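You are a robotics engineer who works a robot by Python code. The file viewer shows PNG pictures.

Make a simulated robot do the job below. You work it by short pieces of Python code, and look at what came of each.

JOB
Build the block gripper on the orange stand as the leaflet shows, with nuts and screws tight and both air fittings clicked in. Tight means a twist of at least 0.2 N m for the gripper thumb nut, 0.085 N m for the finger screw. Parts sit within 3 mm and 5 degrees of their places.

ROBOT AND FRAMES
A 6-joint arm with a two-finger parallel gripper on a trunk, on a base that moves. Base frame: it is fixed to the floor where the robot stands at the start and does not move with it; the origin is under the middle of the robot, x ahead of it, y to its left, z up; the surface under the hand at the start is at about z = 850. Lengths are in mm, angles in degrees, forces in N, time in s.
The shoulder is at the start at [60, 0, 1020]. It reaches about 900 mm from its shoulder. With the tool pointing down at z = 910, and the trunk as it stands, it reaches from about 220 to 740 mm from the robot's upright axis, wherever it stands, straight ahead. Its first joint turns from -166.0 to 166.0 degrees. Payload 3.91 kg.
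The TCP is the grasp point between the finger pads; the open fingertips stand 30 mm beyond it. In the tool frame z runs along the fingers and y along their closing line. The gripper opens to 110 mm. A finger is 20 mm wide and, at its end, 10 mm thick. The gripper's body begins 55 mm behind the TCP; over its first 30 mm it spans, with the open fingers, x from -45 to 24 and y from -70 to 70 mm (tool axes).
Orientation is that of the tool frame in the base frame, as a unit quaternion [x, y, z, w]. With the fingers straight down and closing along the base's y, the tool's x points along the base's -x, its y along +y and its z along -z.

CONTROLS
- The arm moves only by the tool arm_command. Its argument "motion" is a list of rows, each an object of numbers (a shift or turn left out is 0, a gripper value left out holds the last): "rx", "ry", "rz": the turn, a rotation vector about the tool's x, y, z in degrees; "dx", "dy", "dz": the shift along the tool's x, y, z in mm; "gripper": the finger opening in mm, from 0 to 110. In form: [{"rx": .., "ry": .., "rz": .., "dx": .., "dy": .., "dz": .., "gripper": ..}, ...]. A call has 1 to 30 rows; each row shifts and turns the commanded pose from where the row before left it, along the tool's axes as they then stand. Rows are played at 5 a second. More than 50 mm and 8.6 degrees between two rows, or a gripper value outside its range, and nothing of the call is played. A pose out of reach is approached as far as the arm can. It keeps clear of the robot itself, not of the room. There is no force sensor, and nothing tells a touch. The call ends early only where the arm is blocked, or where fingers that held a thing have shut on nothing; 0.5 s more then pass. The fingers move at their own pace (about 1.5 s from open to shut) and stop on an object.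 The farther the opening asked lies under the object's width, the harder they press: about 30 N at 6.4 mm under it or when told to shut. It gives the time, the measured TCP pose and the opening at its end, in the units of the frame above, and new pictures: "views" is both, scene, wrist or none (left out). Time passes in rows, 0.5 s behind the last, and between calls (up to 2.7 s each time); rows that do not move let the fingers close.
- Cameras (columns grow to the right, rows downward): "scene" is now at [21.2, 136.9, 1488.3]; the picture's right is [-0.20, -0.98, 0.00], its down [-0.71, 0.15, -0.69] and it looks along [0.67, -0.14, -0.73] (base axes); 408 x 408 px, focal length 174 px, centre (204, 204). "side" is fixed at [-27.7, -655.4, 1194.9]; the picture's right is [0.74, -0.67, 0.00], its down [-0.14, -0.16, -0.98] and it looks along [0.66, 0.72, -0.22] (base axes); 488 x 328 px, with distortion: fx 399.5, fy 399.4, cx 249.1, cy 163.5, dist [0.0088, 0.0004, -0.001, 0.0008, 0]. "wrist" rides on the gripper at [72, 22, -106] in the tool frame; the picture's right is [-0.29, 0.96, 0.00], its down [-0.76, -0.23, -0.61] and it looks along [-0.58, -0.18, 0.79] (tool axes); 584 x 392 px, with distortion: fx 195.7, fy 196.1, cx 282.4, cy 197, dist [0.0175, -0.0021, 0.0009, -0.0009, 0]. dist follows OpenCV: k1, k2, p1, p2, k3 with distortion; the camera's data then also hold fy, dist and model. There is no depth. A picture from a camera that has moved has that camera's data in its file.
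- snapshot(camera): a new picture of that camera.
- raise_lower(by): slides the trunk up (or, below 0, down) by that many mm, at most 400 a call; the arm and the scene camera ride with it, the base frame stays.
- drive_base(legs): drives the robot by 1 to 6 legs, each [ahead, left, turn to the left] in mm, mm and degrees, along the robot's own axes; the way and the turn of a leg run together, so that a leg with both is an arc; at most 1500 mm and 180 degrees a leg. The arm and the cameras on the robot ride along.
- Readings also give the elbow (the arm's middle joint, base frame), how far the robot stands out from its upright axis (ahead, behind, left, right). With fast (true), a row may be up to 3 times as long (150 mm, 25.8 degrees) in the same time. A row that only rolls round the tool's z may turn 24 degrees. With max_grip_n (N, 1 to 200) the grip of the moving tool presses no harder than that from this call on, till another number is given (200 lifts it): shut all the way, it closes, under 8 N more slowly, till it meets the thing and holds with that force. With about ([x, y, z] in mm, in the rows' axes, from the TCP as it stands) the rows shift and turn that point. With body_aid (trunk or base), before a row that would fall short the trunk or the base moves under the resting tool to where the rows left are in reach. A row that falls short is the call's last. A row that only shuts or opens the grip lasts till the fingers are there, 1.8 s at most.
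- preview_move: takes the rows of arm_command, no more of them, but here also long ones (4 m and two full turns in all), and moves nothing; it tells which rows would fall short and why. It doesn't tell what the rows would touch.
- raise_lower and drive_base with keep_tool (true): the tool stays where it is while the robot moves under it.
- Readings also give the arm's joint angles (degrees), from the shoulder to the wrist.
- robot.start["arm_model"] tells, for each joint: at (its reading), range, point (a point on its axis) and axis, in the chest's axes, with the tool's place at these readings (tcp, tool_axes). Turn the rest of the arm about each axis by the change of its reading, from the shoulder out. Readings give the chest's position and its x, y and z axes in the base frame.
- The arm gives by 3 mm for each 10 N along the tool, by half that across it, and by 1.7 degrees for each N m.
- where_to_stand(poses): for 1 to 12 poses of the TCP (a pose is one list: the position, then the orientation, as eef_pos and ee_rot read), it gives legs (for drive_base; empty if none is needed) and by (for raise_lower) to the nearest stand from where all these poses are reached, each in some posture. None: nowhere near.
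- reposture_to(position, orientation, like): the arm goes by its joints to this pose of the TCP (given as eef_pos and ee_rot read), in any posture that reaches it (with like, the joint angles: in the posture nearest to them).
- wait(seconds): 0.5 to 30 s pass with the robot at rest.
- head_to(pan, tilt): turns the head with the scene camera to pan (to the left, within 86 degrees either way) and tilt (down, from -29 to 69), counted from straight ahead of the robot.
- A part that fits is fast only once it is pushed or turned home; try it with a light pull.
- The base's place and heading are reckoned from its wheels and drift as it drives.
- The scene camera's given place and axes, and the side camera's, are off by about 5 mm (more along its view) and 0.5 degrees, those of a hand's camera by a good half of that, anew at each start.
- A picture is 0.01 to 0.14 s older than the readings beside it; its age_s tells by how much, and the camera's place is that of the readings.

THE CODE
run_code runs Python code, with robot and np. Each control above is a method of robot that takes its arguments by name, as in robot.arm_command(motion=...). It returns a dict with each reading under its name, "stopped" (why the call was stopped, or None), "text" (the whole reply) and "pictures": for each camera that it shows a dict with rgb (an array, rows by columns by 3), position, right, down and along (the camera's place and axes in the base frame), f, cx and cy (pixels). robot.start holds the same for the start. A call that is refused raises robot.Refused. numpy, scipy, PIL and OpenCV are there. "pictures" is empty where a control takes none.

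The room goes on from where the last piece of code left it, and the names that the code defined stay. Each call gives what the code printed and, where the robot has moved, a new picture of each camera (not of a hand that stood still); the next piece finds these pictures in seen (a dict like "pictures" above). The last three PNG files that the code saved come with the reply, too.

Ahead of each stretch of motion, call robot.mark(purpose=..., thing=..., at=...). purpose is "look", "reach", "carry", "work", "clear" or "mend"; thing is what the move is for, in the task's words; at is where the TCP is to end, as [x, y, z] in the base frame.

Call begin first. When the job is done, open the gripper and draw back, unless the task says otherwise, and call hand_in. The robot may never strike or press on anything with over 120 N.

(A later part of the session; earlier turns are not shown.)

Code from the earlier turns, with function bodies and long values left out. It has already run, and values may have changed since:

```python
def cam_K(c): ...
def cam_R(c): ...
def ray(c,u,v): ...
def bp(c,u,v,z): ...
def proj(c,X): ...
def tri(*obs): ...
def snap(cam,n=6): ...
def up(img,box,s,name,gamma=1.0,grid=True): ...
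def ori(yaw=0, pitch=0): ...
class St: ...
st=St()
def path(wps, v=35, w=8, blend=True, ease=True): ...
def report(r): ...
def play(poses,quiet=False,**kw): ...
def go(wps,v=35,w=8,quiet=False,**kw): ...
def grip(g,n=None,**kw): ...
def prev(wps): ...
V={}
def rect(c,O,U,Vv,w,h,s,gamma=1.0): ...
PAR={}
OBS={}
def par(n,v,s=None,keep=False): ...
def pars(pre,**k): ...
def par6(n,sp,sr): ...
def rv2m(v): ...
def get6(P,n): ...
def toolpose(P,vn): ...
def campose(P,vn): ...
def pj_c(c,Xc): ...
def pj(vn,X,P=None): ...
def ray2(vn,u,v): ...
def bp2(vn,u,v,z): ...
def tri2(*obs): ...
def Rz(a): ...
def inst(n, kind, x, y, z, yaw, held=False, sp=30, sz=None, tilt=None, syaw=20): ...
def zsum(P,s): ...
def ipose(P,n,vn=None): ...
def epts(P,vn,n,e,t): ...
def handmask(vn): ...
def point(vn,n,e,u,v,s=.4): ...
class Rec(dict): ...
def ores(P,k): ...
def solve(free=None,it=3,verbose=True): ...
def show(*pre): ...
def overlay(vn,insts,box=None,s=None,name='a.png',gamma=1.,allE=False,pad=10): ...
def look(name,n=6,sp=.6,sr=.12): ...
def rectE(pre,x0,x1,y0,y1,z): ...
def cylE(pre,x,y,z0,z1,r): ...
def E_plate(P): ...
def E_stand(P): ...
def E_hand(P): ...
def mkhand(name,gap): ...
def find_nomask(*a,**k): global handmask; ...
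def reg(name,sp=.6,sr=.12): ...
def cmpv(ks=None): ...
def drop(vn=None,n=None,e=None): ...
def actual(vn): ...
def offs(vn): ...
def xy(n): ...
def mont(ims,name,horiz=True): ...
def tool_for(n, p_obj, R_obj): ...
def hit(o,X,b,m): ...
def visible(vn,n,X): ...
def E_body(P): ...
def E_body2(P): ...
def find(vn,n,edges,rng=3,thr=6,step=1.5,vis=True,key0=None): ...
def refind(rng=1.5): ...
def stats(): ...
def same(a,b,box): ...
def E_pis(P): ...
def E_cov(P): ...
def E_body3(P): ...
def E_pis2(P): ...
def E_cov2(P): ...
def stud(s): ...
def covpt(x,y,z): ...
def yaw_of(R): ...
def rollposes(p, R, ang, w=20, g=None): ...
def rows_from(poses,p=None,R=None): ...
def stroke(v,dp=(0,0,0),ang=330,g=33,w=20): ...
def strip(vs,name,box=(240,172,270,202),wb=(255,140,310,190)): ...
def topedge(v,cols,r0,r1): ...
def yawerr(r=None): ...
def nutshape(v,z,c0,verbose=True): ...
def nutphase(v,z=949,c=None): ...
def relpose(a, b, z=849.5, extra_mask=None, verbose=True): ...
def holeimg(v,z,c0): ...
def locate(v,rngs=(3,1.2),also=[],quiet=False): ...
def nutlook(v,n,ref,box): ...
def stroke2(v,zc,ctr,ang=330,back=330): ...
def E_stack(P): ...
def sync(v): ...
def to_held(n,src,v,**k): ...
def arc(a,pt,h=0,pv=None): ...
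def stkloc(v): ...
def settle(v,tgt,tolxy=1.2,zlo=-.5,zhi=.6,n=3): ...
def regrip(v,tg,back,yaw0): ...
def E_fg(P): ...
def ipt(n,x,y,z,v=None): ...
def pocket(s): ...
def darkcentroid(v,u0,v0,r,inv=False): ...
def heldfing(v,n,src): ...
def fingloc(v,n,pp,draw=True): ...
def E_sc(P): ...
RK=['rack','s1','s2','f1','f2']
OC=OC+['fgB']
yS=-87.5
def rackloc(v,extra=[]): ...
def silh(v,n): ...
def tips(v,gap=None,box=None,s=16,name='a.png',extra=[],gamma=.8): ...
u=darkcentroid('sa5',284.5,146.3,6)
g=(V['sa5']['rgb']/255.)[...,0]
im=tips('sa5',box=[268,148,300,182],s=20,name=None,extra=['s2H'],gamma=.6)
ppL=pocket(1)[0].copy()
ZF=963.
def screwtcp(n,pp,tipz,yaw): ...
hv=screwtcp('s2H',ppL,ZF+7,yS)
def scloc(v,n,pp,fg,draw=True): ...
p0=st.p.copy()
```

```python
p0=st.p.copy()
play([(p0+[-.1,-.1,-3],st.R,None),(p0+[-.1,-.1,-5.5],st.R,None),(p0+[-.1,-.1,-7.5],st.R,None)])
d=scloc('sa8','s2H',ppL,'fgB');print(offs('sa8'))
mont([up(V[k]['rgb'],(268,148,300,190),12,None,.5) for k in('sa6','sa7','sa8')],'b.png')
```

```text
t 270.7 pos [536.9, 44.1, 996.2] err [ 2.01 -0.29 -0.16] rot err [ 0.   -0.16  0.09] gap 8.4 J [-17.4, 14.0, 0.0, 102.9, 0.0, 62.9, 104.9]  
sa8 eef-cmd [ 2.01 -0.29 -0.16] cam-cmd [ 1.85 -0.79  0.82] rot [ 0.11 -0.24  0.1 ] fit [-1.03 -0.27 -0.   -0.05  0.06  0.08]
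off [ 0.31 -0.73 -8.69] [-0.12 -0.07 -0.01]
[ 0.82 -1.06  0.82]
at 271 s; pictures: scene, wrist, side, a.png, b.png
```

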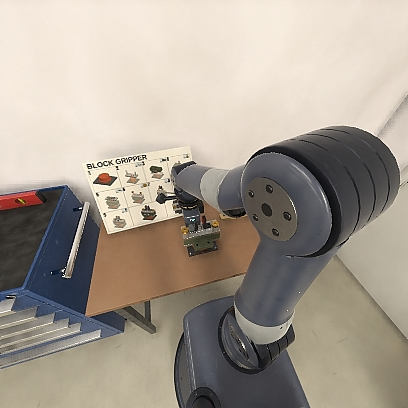

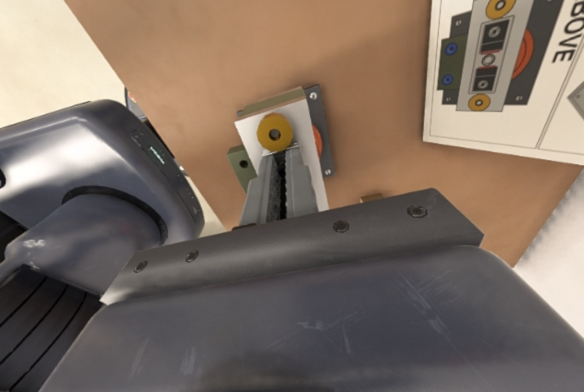

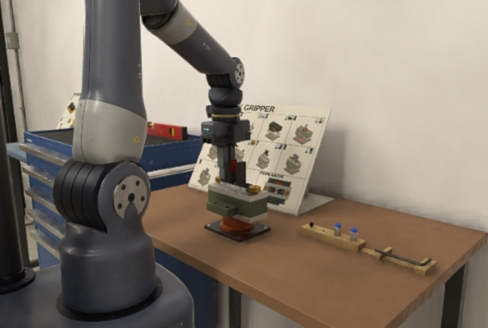

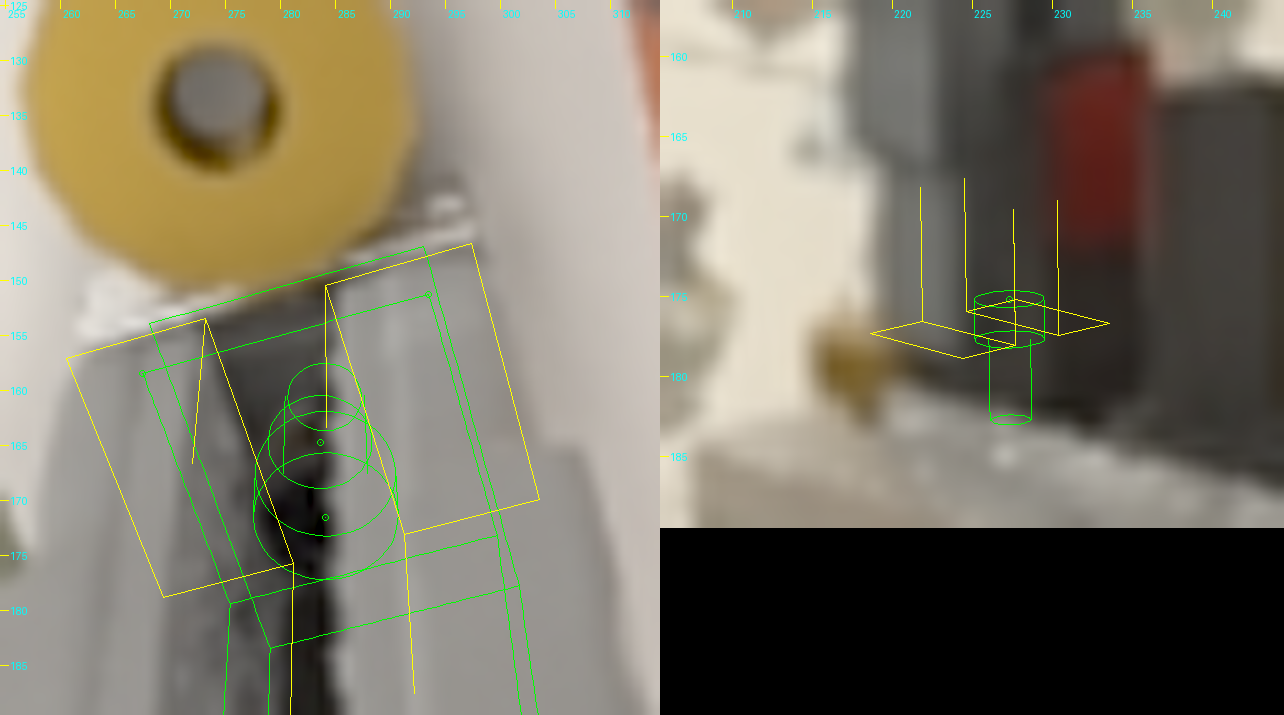

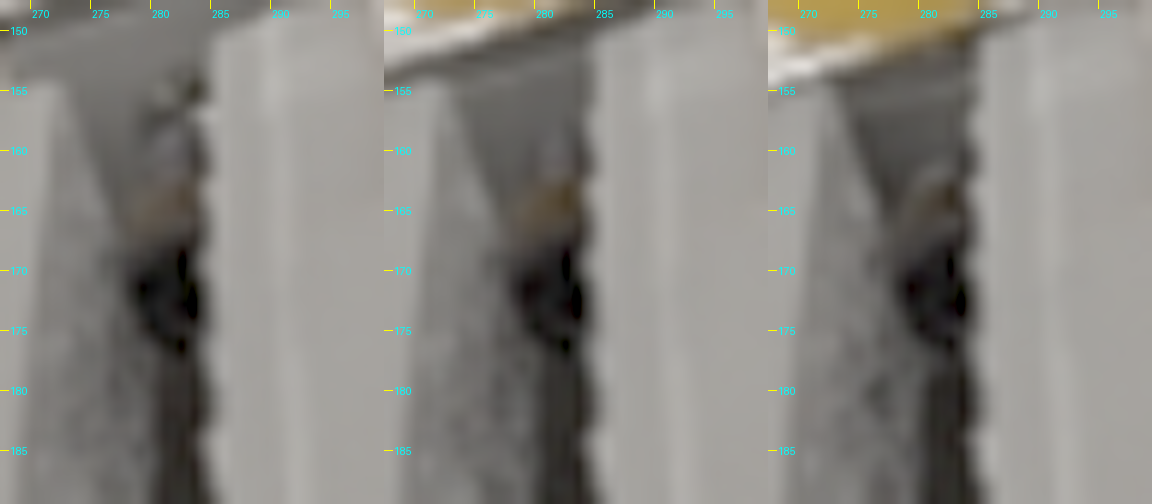

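```python
sync('sa8');st.R=ori(yS)
robot.mark(purpose='clear',thing='first finger screw',at=[536.,47.,1052.])
grip(22,quiet=True)
go([(st.p+[0,2,22],st.R)],v=14)
inst('scL','screw',ppL[0],ppL[1],ZF+9.5,0,sp=1,sz=2)
look('sa9');V['sa9']['occ']=OC;locate('sa9')
mont([overlay('sa9',['scL','fgB'],box=[255,120,315,185],s=11,name=None,allE=True,gamma=.55),overlay('sa9_s',['scL'],s=16,name=None,allE=True,gamma=.6,pad=16)],'a.png')
```

```text
t 272.7 pos [536.1, 46.3, 1017.9] err [ 0.39  0.96 -1.28] rot err [-0.16 -0.17  0.09] gap 22.5 J [-18.0, 12.1, 0.0, 100.8, 0.0, 66.9, 105.5]  
sa9 eef-cmd [ 0.39  0.96 -1.28] cam-cmd [-1.13  0.93 -0.48] rot [ 0.03 -0.16  0.09] fit [ 0.23 -0.01 -0.21 -0.01  0.01  0.1 ]
at 273 s; pictures: scene, wrist, side, a.png
```

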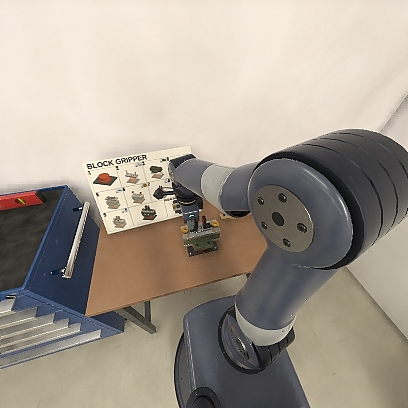

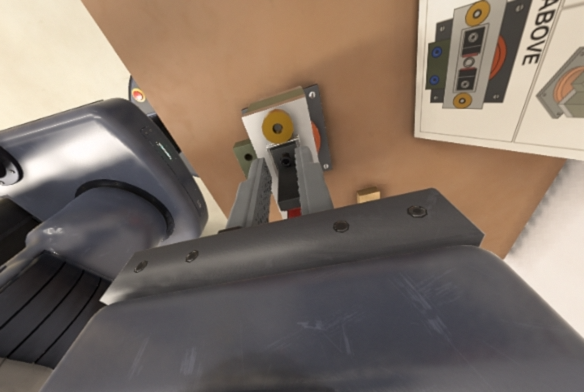

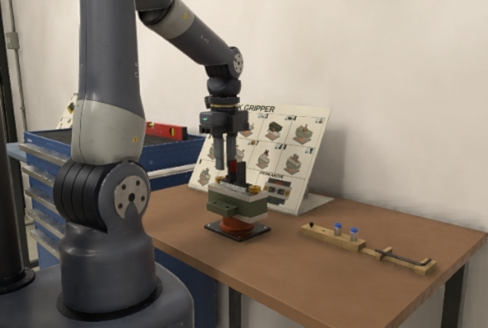

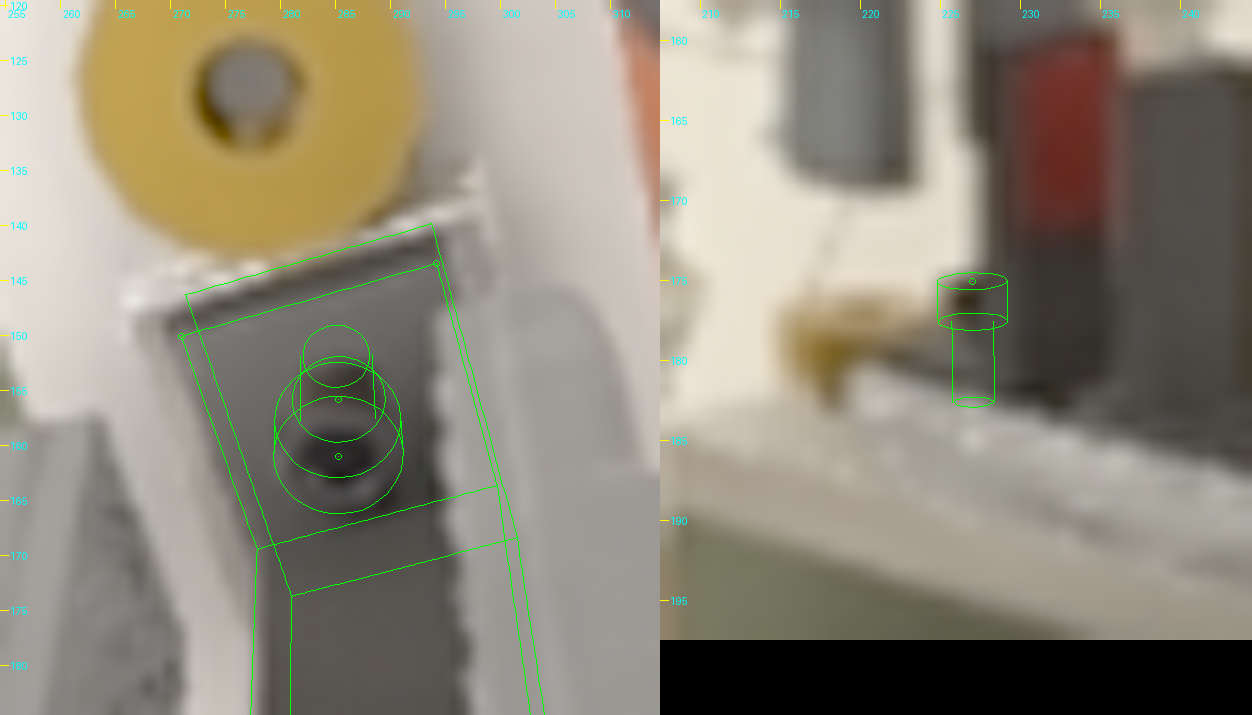

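```python
sync('sa9');st.R=ori(yS)
yS1=2.5
tg=ipt('s1',0,0,24.3)-Rz(yS1)@[3.5,0,0]
robot.mark(purpose='reach',thing='second finger screw',at=[float(x) for x in tg])
go([([541,49,1056],st.R),([600,10,1056],ori(-60)),([636,-100,1000],ori(-10)),(tg+[0,0,45],ori(yS1)),(tg+[0,0,15],ori(yS1))],v=26,w=8)
rackloc('sb1');print(actual('sb1')[0]-tg)
mont([tips('sb1',box=[230,110,370,200],s=6,name=None,extra=['s1','rack','f1']),tips('sb1_s',extra=['s1'],s=14,name=None)],'a.png')
```

```text
t 276.3 pos [642.5, -121.8, 912.8] err [ 2.6   0.72 -0.76] rot err [0.23 0.   0.36] gap 22.5 J [8.2, 34.5, 0.0, 90.7, 0.3, 54.8, -11.1]  
sb1 eef-cmd [ 2.6   0.72 -0.76] cam-cmd [ 1.93 -0.21 -0.01] rot [ 0.25 -0.1   0.26] fit [-0.99  0.46 -0.31  0.04  0.03  0.  ]
[ 0.94  0.25 14.68]
at 276 s; pictures: scene, wrist, side, a.png
```

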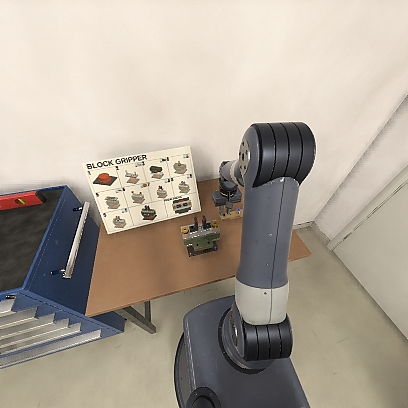

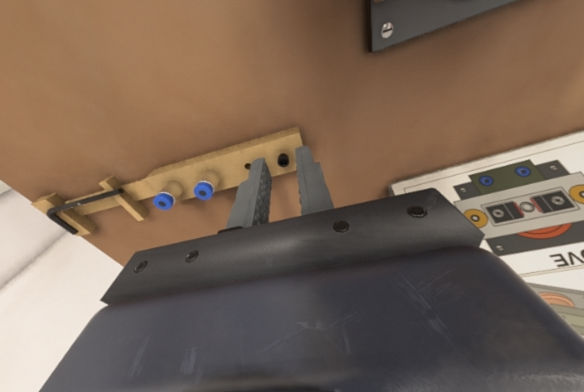

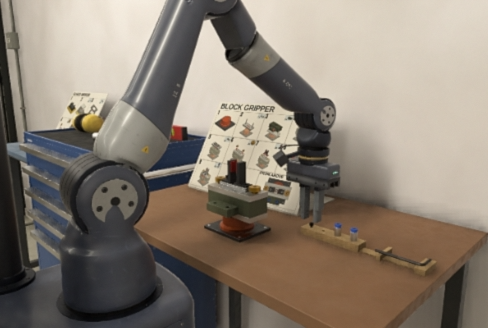

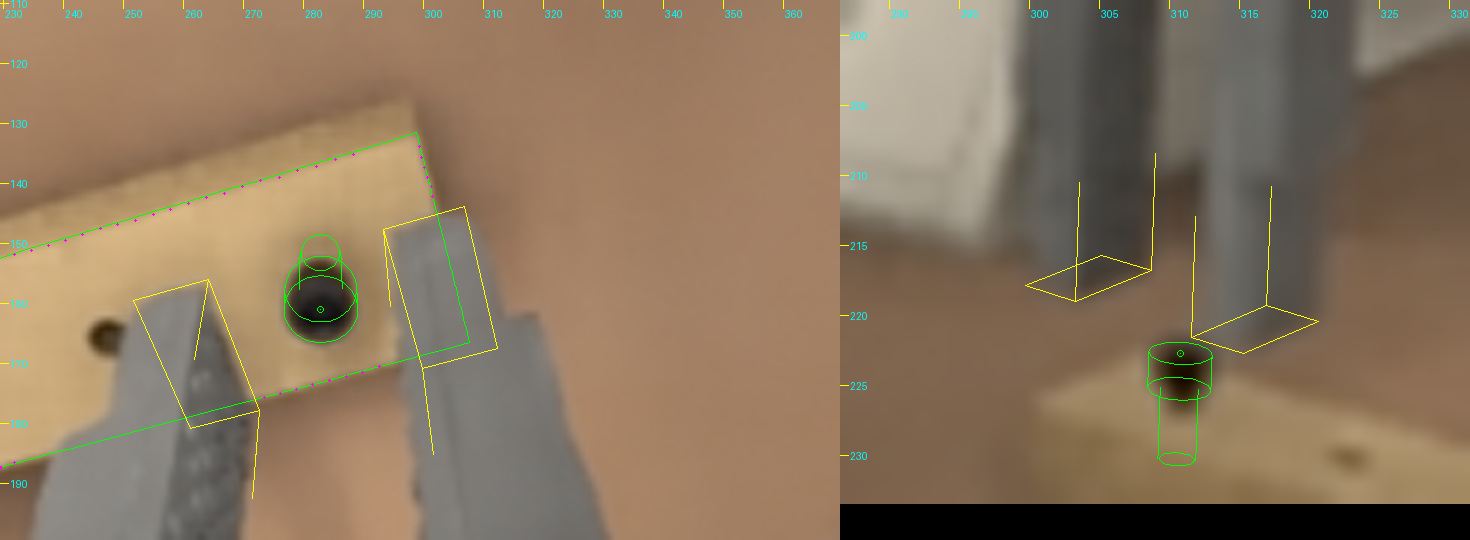

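```python
go([(st.p+[-.7,-.2,-14.7],st.R,17)],v=8)
rackloc('sb2');print(actual('sb2')[0]-tg)
mont([tips('sb2',box=[240,110,340,200],s=7,name=None,extra=['s1','rack']),tips('sb2_s',extra=['s1'],s=14,name=None)],'a.png')
```

```text
t 277.2 pos [641.6, -122.1, 897.6] err [ 2.4   0.62 -1.26] rot err [0.23 0.12 0.36] gap 16.9 J [8.3, 36.0, 0.0, 91.5, 0.3, 52.4, -11.2]  
sb2 eef-cmd [ 2.4   0.62 -1.26] cam-cmd [ 1.07 -0.49 -1.81] rot [0.14 0.01 0.36] fit [-0.56  0.12  0.01  0.03  0.01 -0.02]
[-0.2  -0.57 -1.5 ]
at 277 s; pictures: scene, wrist, side, a.png
```

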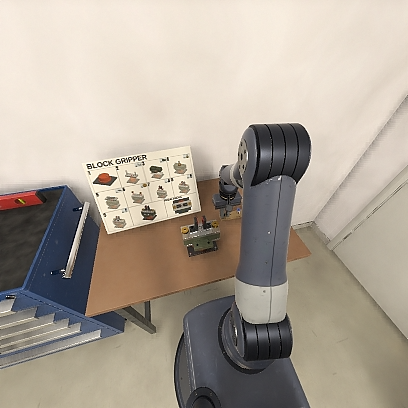

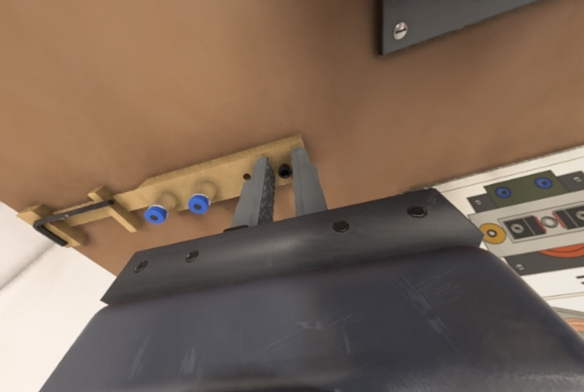

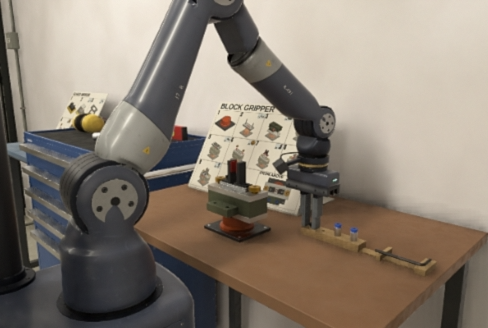

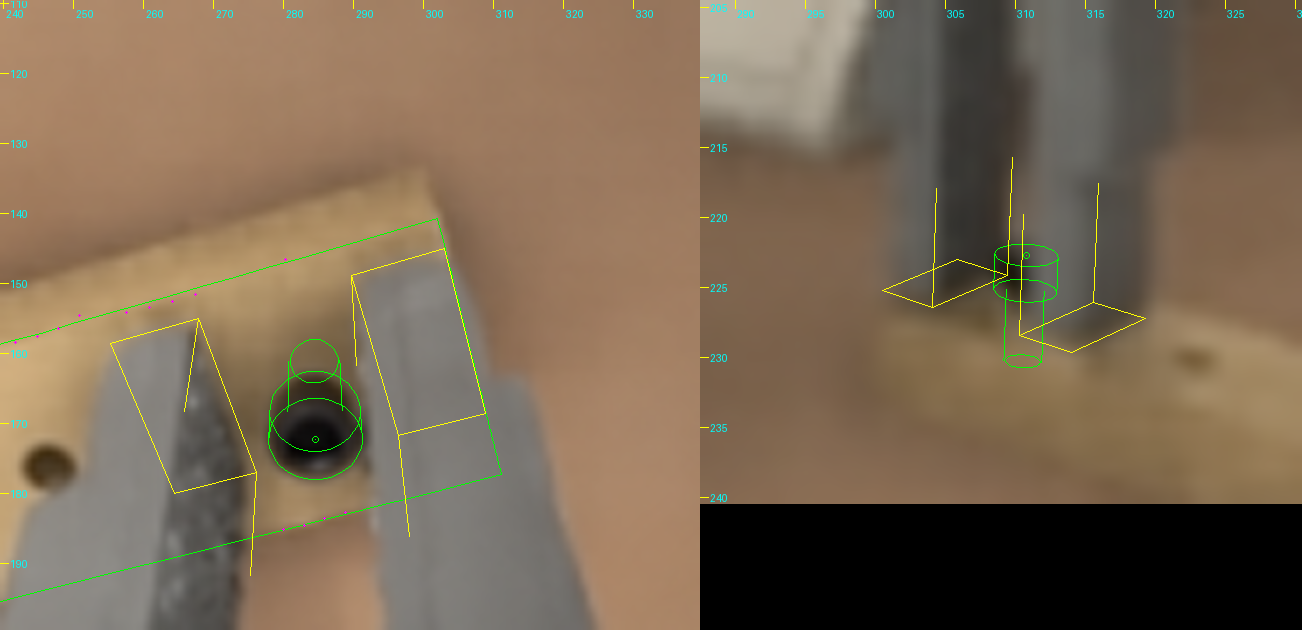

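```python
grip(0,30)
rackloc('sb3')
assert 6<st.last['finger_gap']<11.5
ppR=pocket(-1)[0].copy()
robot.mark(purpose='carry',thing='second finger screw',at=[538.5,-25.7,996.])
go([(st.p+[0,0,35],st.R)],v=10)
RK.remove('s1');to_held('s1H','s1','sb3',sp=2,sz=1.5,tilt=6,syaw=.01);print(ipose(PAR,'s1H')[0]);PAR['s1H.y']=0
rackloc('sb4')
mont([tips('sb4',box=[268,140,300,182],s=18,name=None,extra=['s1H'],gamma=.6),tips('sb4_s',extra=['s1H'],s=16,name=None)],'a.png')
```

```text
t 277.8 pos [642.4, -121.8, 896.9] err [ 3.2   0.92 -1.96] rot err [0.23 0.12 0.36] gap 8.8 J [8.3, 36.2, 0.0, 91.4, 0.2, 52.4, -11.1]  
sb3 eef-cmd [ 3.2   0.92 -1.96] cam-cmd [ 1.31  1.76 -0.7 ] rot [ 0.2  -0.02  0.31] fit [-0.52 -1.71 -0.73  0.03  0.01  0.01]
t 279.1 pos [640.2, -124.2, 933.4] err [ 1.   -1.48 -0.46] rot err [0.23 0.12 0.36] gap 8.8 J [8.4, 32.3, 0.0, 89.9, 0.2, 57.7, -11.2]  
[  3.42   0.04 -23.18]
sb4 eef-cmd [ 1.   -1.48 -0.46] cam-cmd [ 0.77 -0.69 -0.56] rot [ 0.09 -0.02  0.19] fit [-0.81 -0.18 -0.04  0.01  0.04  0.  ]
at 279 s; pictures: scene, wrist, side, a.png
```

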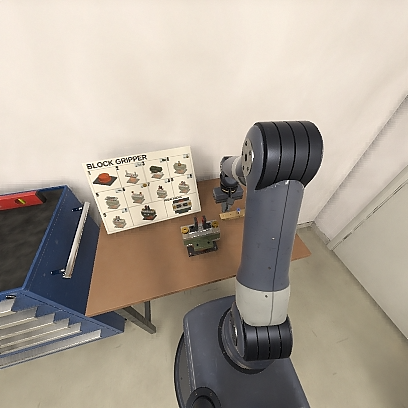

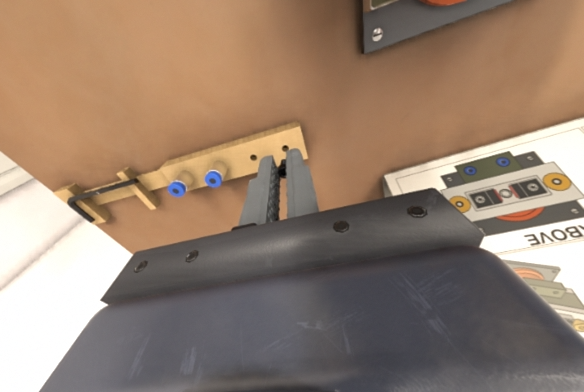

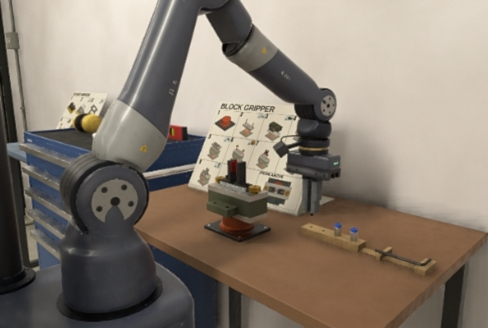

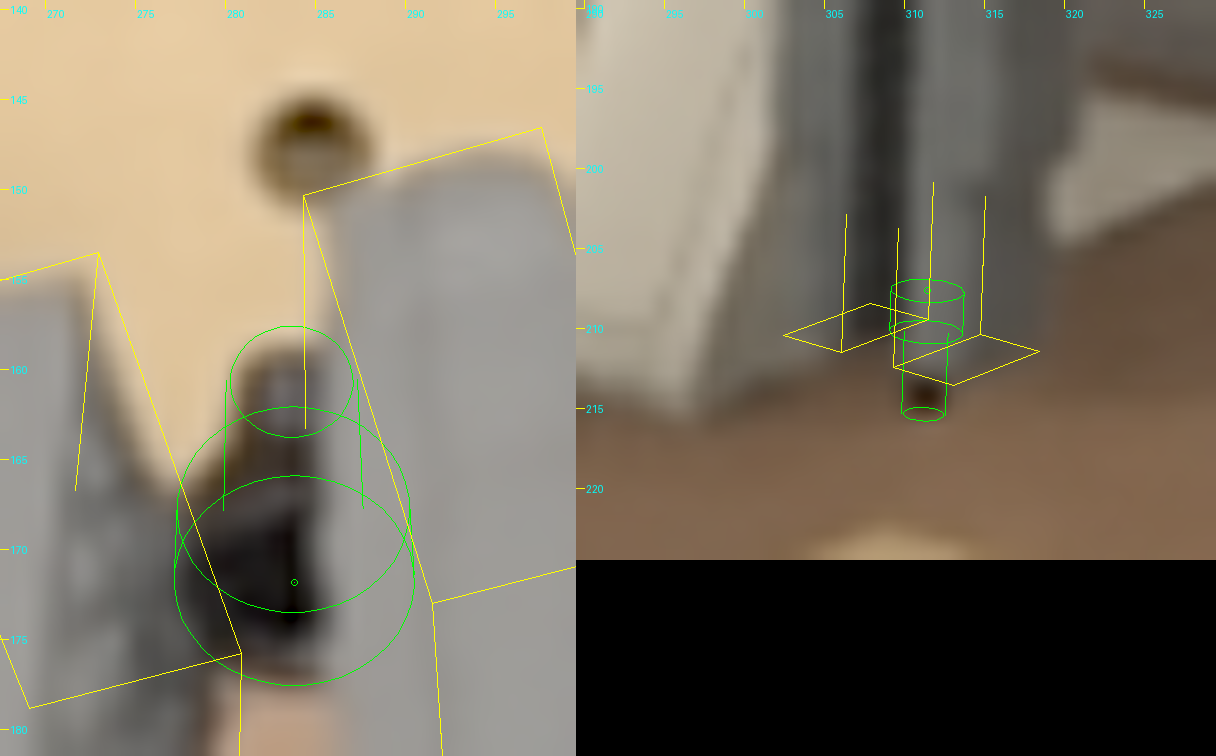

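```python
PAR['s1H.x']=4.0
sync('sb4');st.R=ori(yS1)
yR=92.5
hv=screwtcp('s1H',ppR,ZF+7,yR);print(hv)
go([([630,-115,1000],ori(25)),([585,-70,1052],ori(75)),([545,-36,1050],ori(yR)),(hv+[0,-3,18],ori(yR)),(hv,ori(yR))],v=22,w=8)
d=scloc('sb5','s1H',ppR,'fgA');print(offs('sb5'))
```

```text
[ 538.57  -25.88 1011.18]
t 283.1 pos [540.8, -24.0, 1011.0] err [ 2.23  1.88 -0.18] rot err [0.08 0.08 0.25] gap 8.8 J [-5.9, 11.4, 0.0, 103.1, 0.2, 65.5, -86.9]  
sb5 eef-cmd [ 2.23  1.88 -0.18] cam-cmd [ 1.14  0.29 -0.72] rot [ 0.19 -0.08  0.28] fit [ 0.43  0.25  0.22  0.18 -0.   -0.06]
off [1.59 0.69 6.53] [-0.32 -0.35 89.91]
[ 1.57  0.54 -0.49]
at 283 s; pictures: scene, wrist, side, a.png
```

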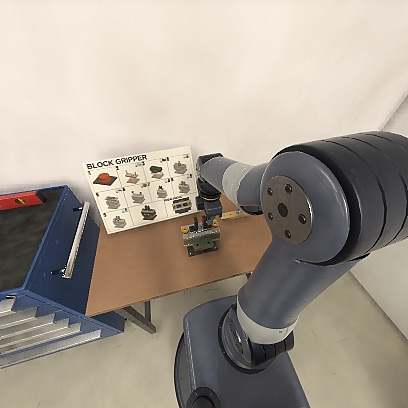

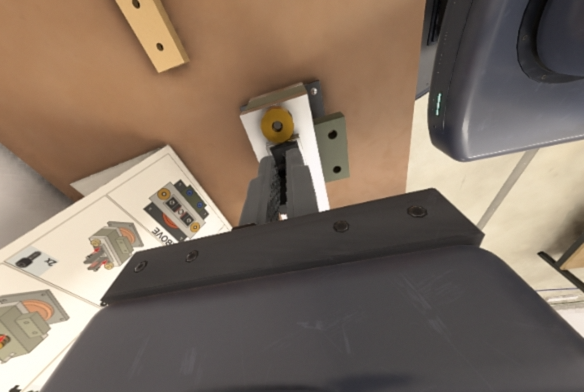

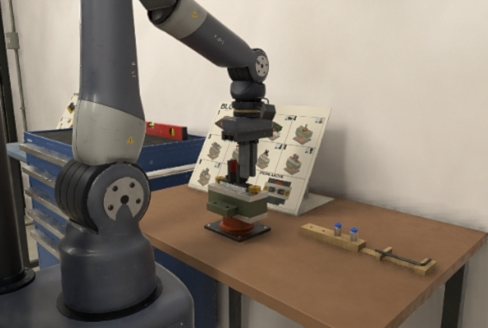

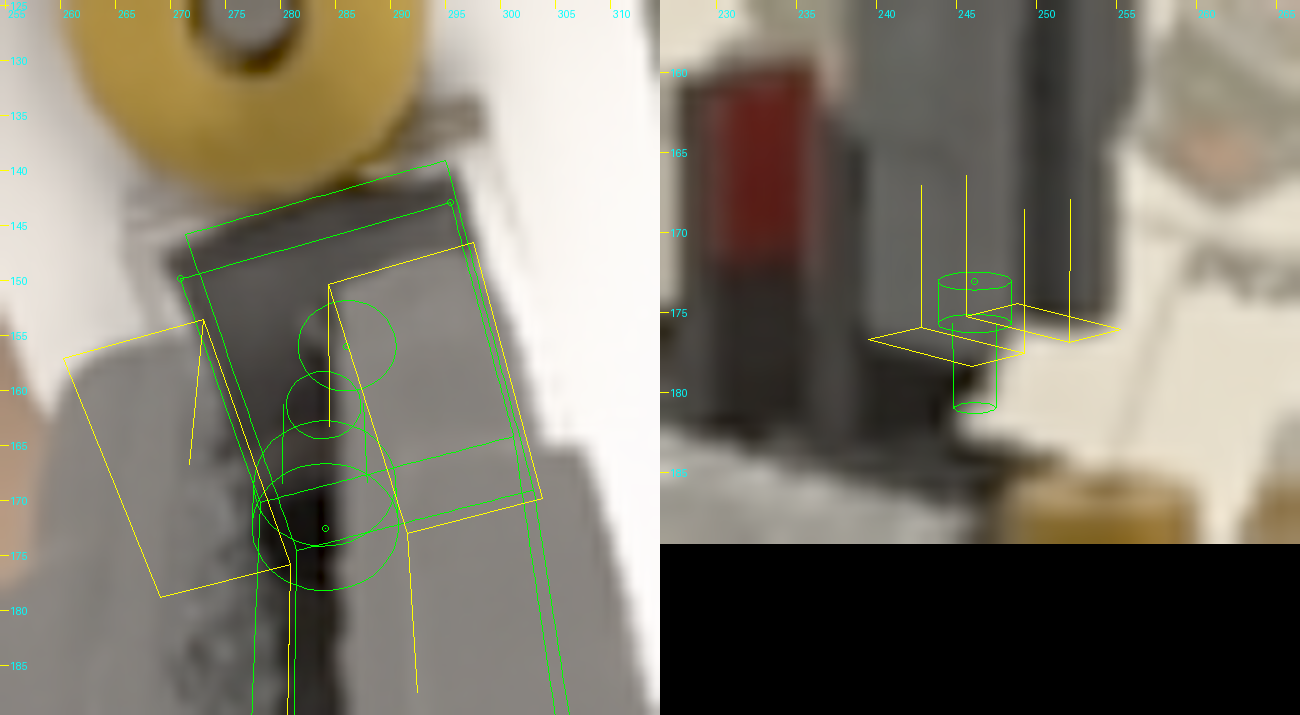

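```python
p0=st.p.copy()
play([(p0+[-1.3,-.65,-4.5],st.R,None)])
d=scloc('sb6','s1H',ppR,'fgA');print(offs('sb6'))
e=d[:2]-[-.2,-.2]
if np.linalg.norm(e)<1.:
    p0=st.p+[*(-e*.6),0]
    play([(p0+[0,0,-2.5],st.R,None),(p0+[0,0,-d[2]-3.5],st.R,None)])
    d=scloc('sb7','s1H',ppR,'fgA');print(offs('sb7'))
    mont([up(V[k]['rgb'],(268,148,300,190),12,None,.5) for k in('sb5','sb6','sb7')],'b.png')
```

```text
t 283.6 pos [540.5, -26.0, 1006.9] err [3.23 0.53 0.22] rot err [0.08 0.08 0.25] gap 8.8 J [-5.7, 11.5, 0.0, 103.6, 0.2, 64.8, -87.1]  
sb6 eef-cmd [3.23 0.53 0.22] cam-cmd [2.31 0.85 0.54] rot [ 0.14 -0.1   0.26] fit [-0.49 -0.74 -0.11  0.13  0.02 -0.03]
off [ 0.54 -0.43  2.95] [-0.32 -0.26 89.91]
[1.82 0.11 0.43]
t 284.3 pos [538.9, -26.8, 1000.4] err [ 2.07 -0.41  0.17] rot err [0.08 0.08 0.25] gap 8.8 J [-5.7, 11.9, 0.0, 104.6, 0.2, 63.5, -87.1]  
sb7 eef-cmd [ 2.07 -0.41  0.17] cam-cmd [ 1.03 -0.79 -0.33] rot [0.16 0.01 0.18] fit [-0.36  0.51  0.31  0.17 -0.01 -0.03]
off [-1.08 -0.66 -3.95] [-0.22 -0.31 89.84]
[ 0.67 -0.28 -0.03]
at 284 s; pictures: scene, wrist, side, a.png, b.png
```

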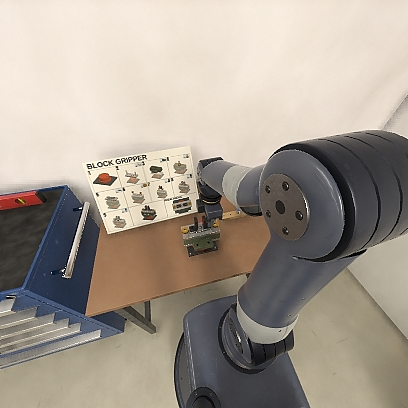

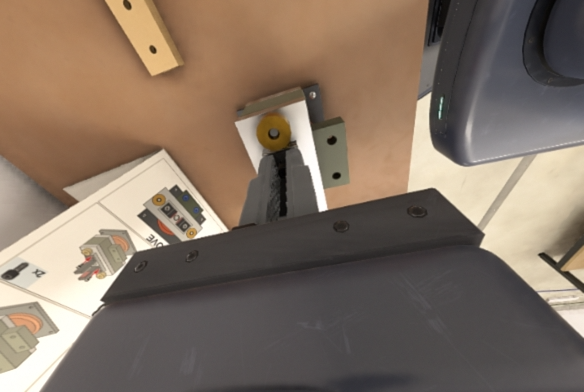

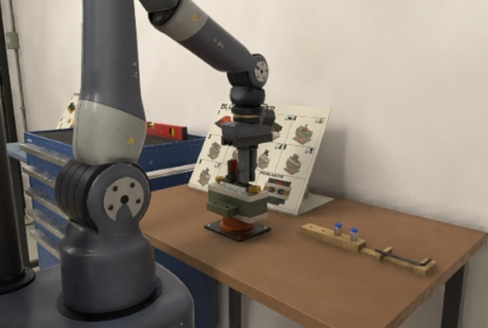

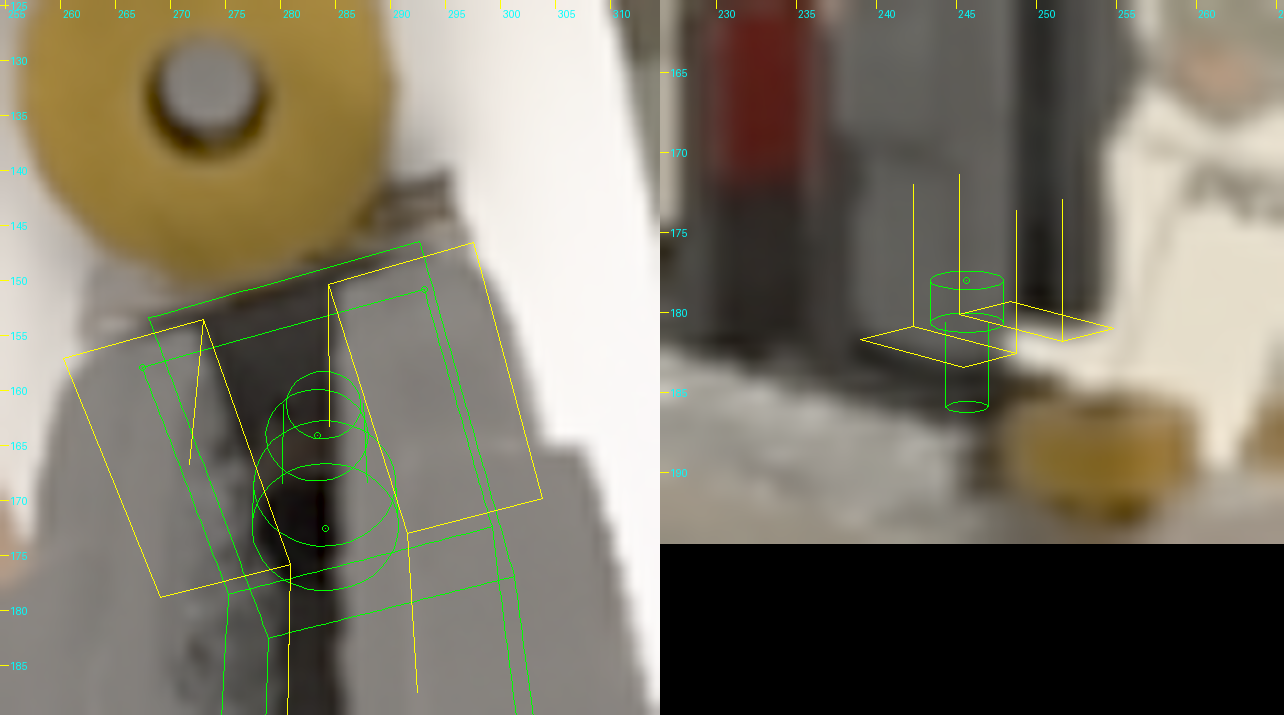

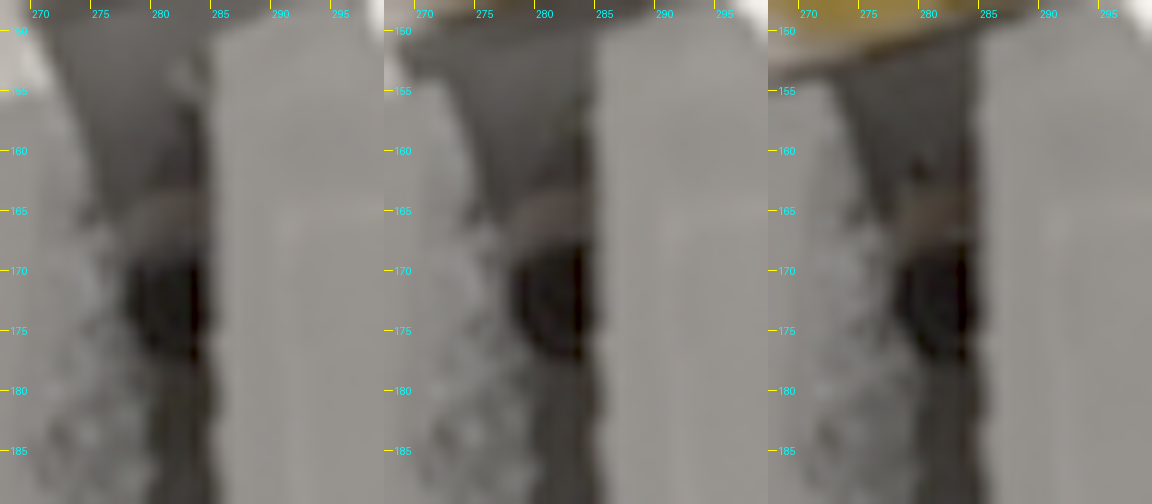

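```python
p0=st.p+[.7,.4,0]
play([(p0+[0,0,-1.5],st.R,None),(p0+[0,0,-4],st.R,None),(p0+[0,0,-6.2],st.R,None)])
d=scloc('sb8','s1H',ppR,'fgA');print(offs('sb8'))
```

```text
t 285.1 pos [538.9, -25.3, 995.1] err [1.37 0.69 1.07] rot err [ 0.08 -0.08  0.25] gap 8.8 J [-5.8, 12.5, 0.0, 104.9, 0.3, 62.5, -87.0]  
sb8 eef-cmd [1.37 0.69 1.07] cam-cmd [0.9  1.06 0.66] rot [ 0.22 -0.03  0.27] fit [ 0.09 -0.49  0.26  0.11  0.05 -0.05]
off [-0.08  0.6  -9.2 ] [-0.21 -0.32 89.9 ]
[0.98 0.57 0.92]
at 285 s; pictures: scene, wrist, side, a.png
```

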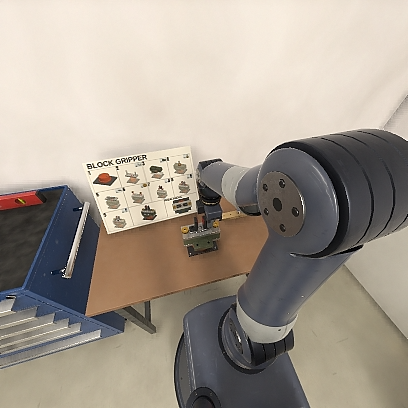

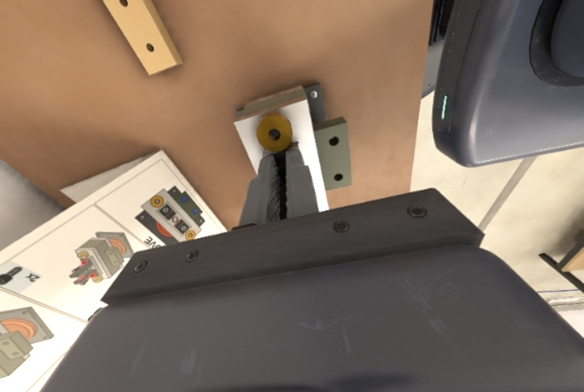

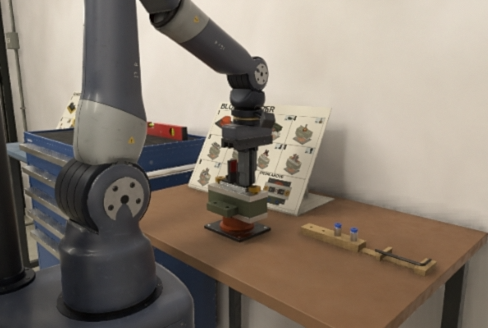

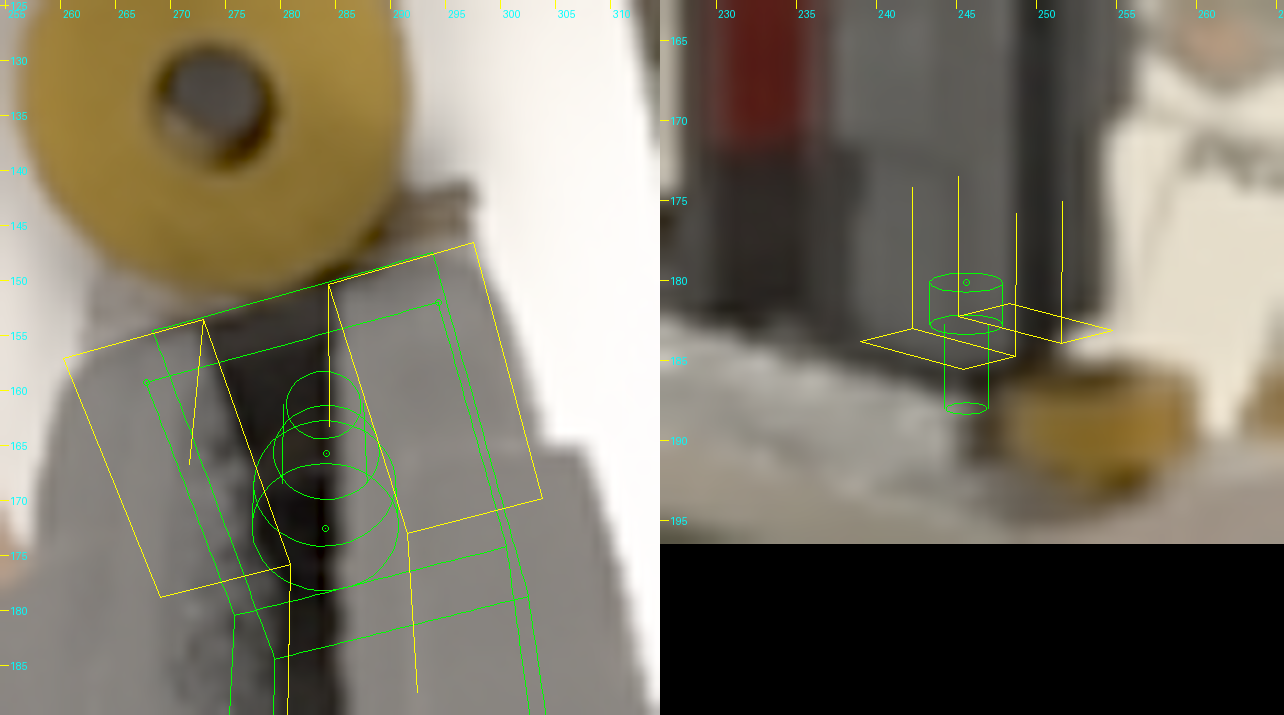

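```python
sync('sb8');st.R=ori(yR)
robot.mark(purpose='clear',thing='second finger screw',at=[538.5,-28.,1017.])
grip(22,quiet=True)
go([(st.p+[0,-2,22],st.R)],v=14)
inst('scR','screw',ppR[0],ppR[1],ZF+9.2,0,sp=1,sz=2)
look('sb9',12);V['sb9']['occ']=OC;locate('sb9')
mont([overlay('sb9',['scR','fgA'],box=[255,120,315,185],s=11,name=None,allE=True,gamma=.5),overlay('sb9_s',['scR','scL'],s=16,name=None,allE=True,gamma=.6,pad=12)],'a.png')
mont([up(V[k]['rgb'],(10,160,180,260),6,None,.7) for k in('sb2','sb4')],'b.png',False)
up(V['sb9_s']['rgb'],(355,235,445,285),12,'c.png',.7)
```

```text
t 286.6 pos [540.8, -25.8, 1016.1] err [ 2.29  1.62 -0.85] rot err [ 0.08 -0.08  0.25] gap 22.1 J [-5.5, 10.6, 0.0, 103.0, 0.2, 66.3, -87.3]  
sb9 eef-cmd [ 2.29  1.62 -0.85] cam-cmd [ 0.01 -0.01 -1.01] rot [ 0.22 -0.18  0.26] fit [-0.22 -0.3  -0.15  0.1   0.01 -0.05]
at 287 s; pictures: scene, wrist, side, a.png, b.png, c.png
```

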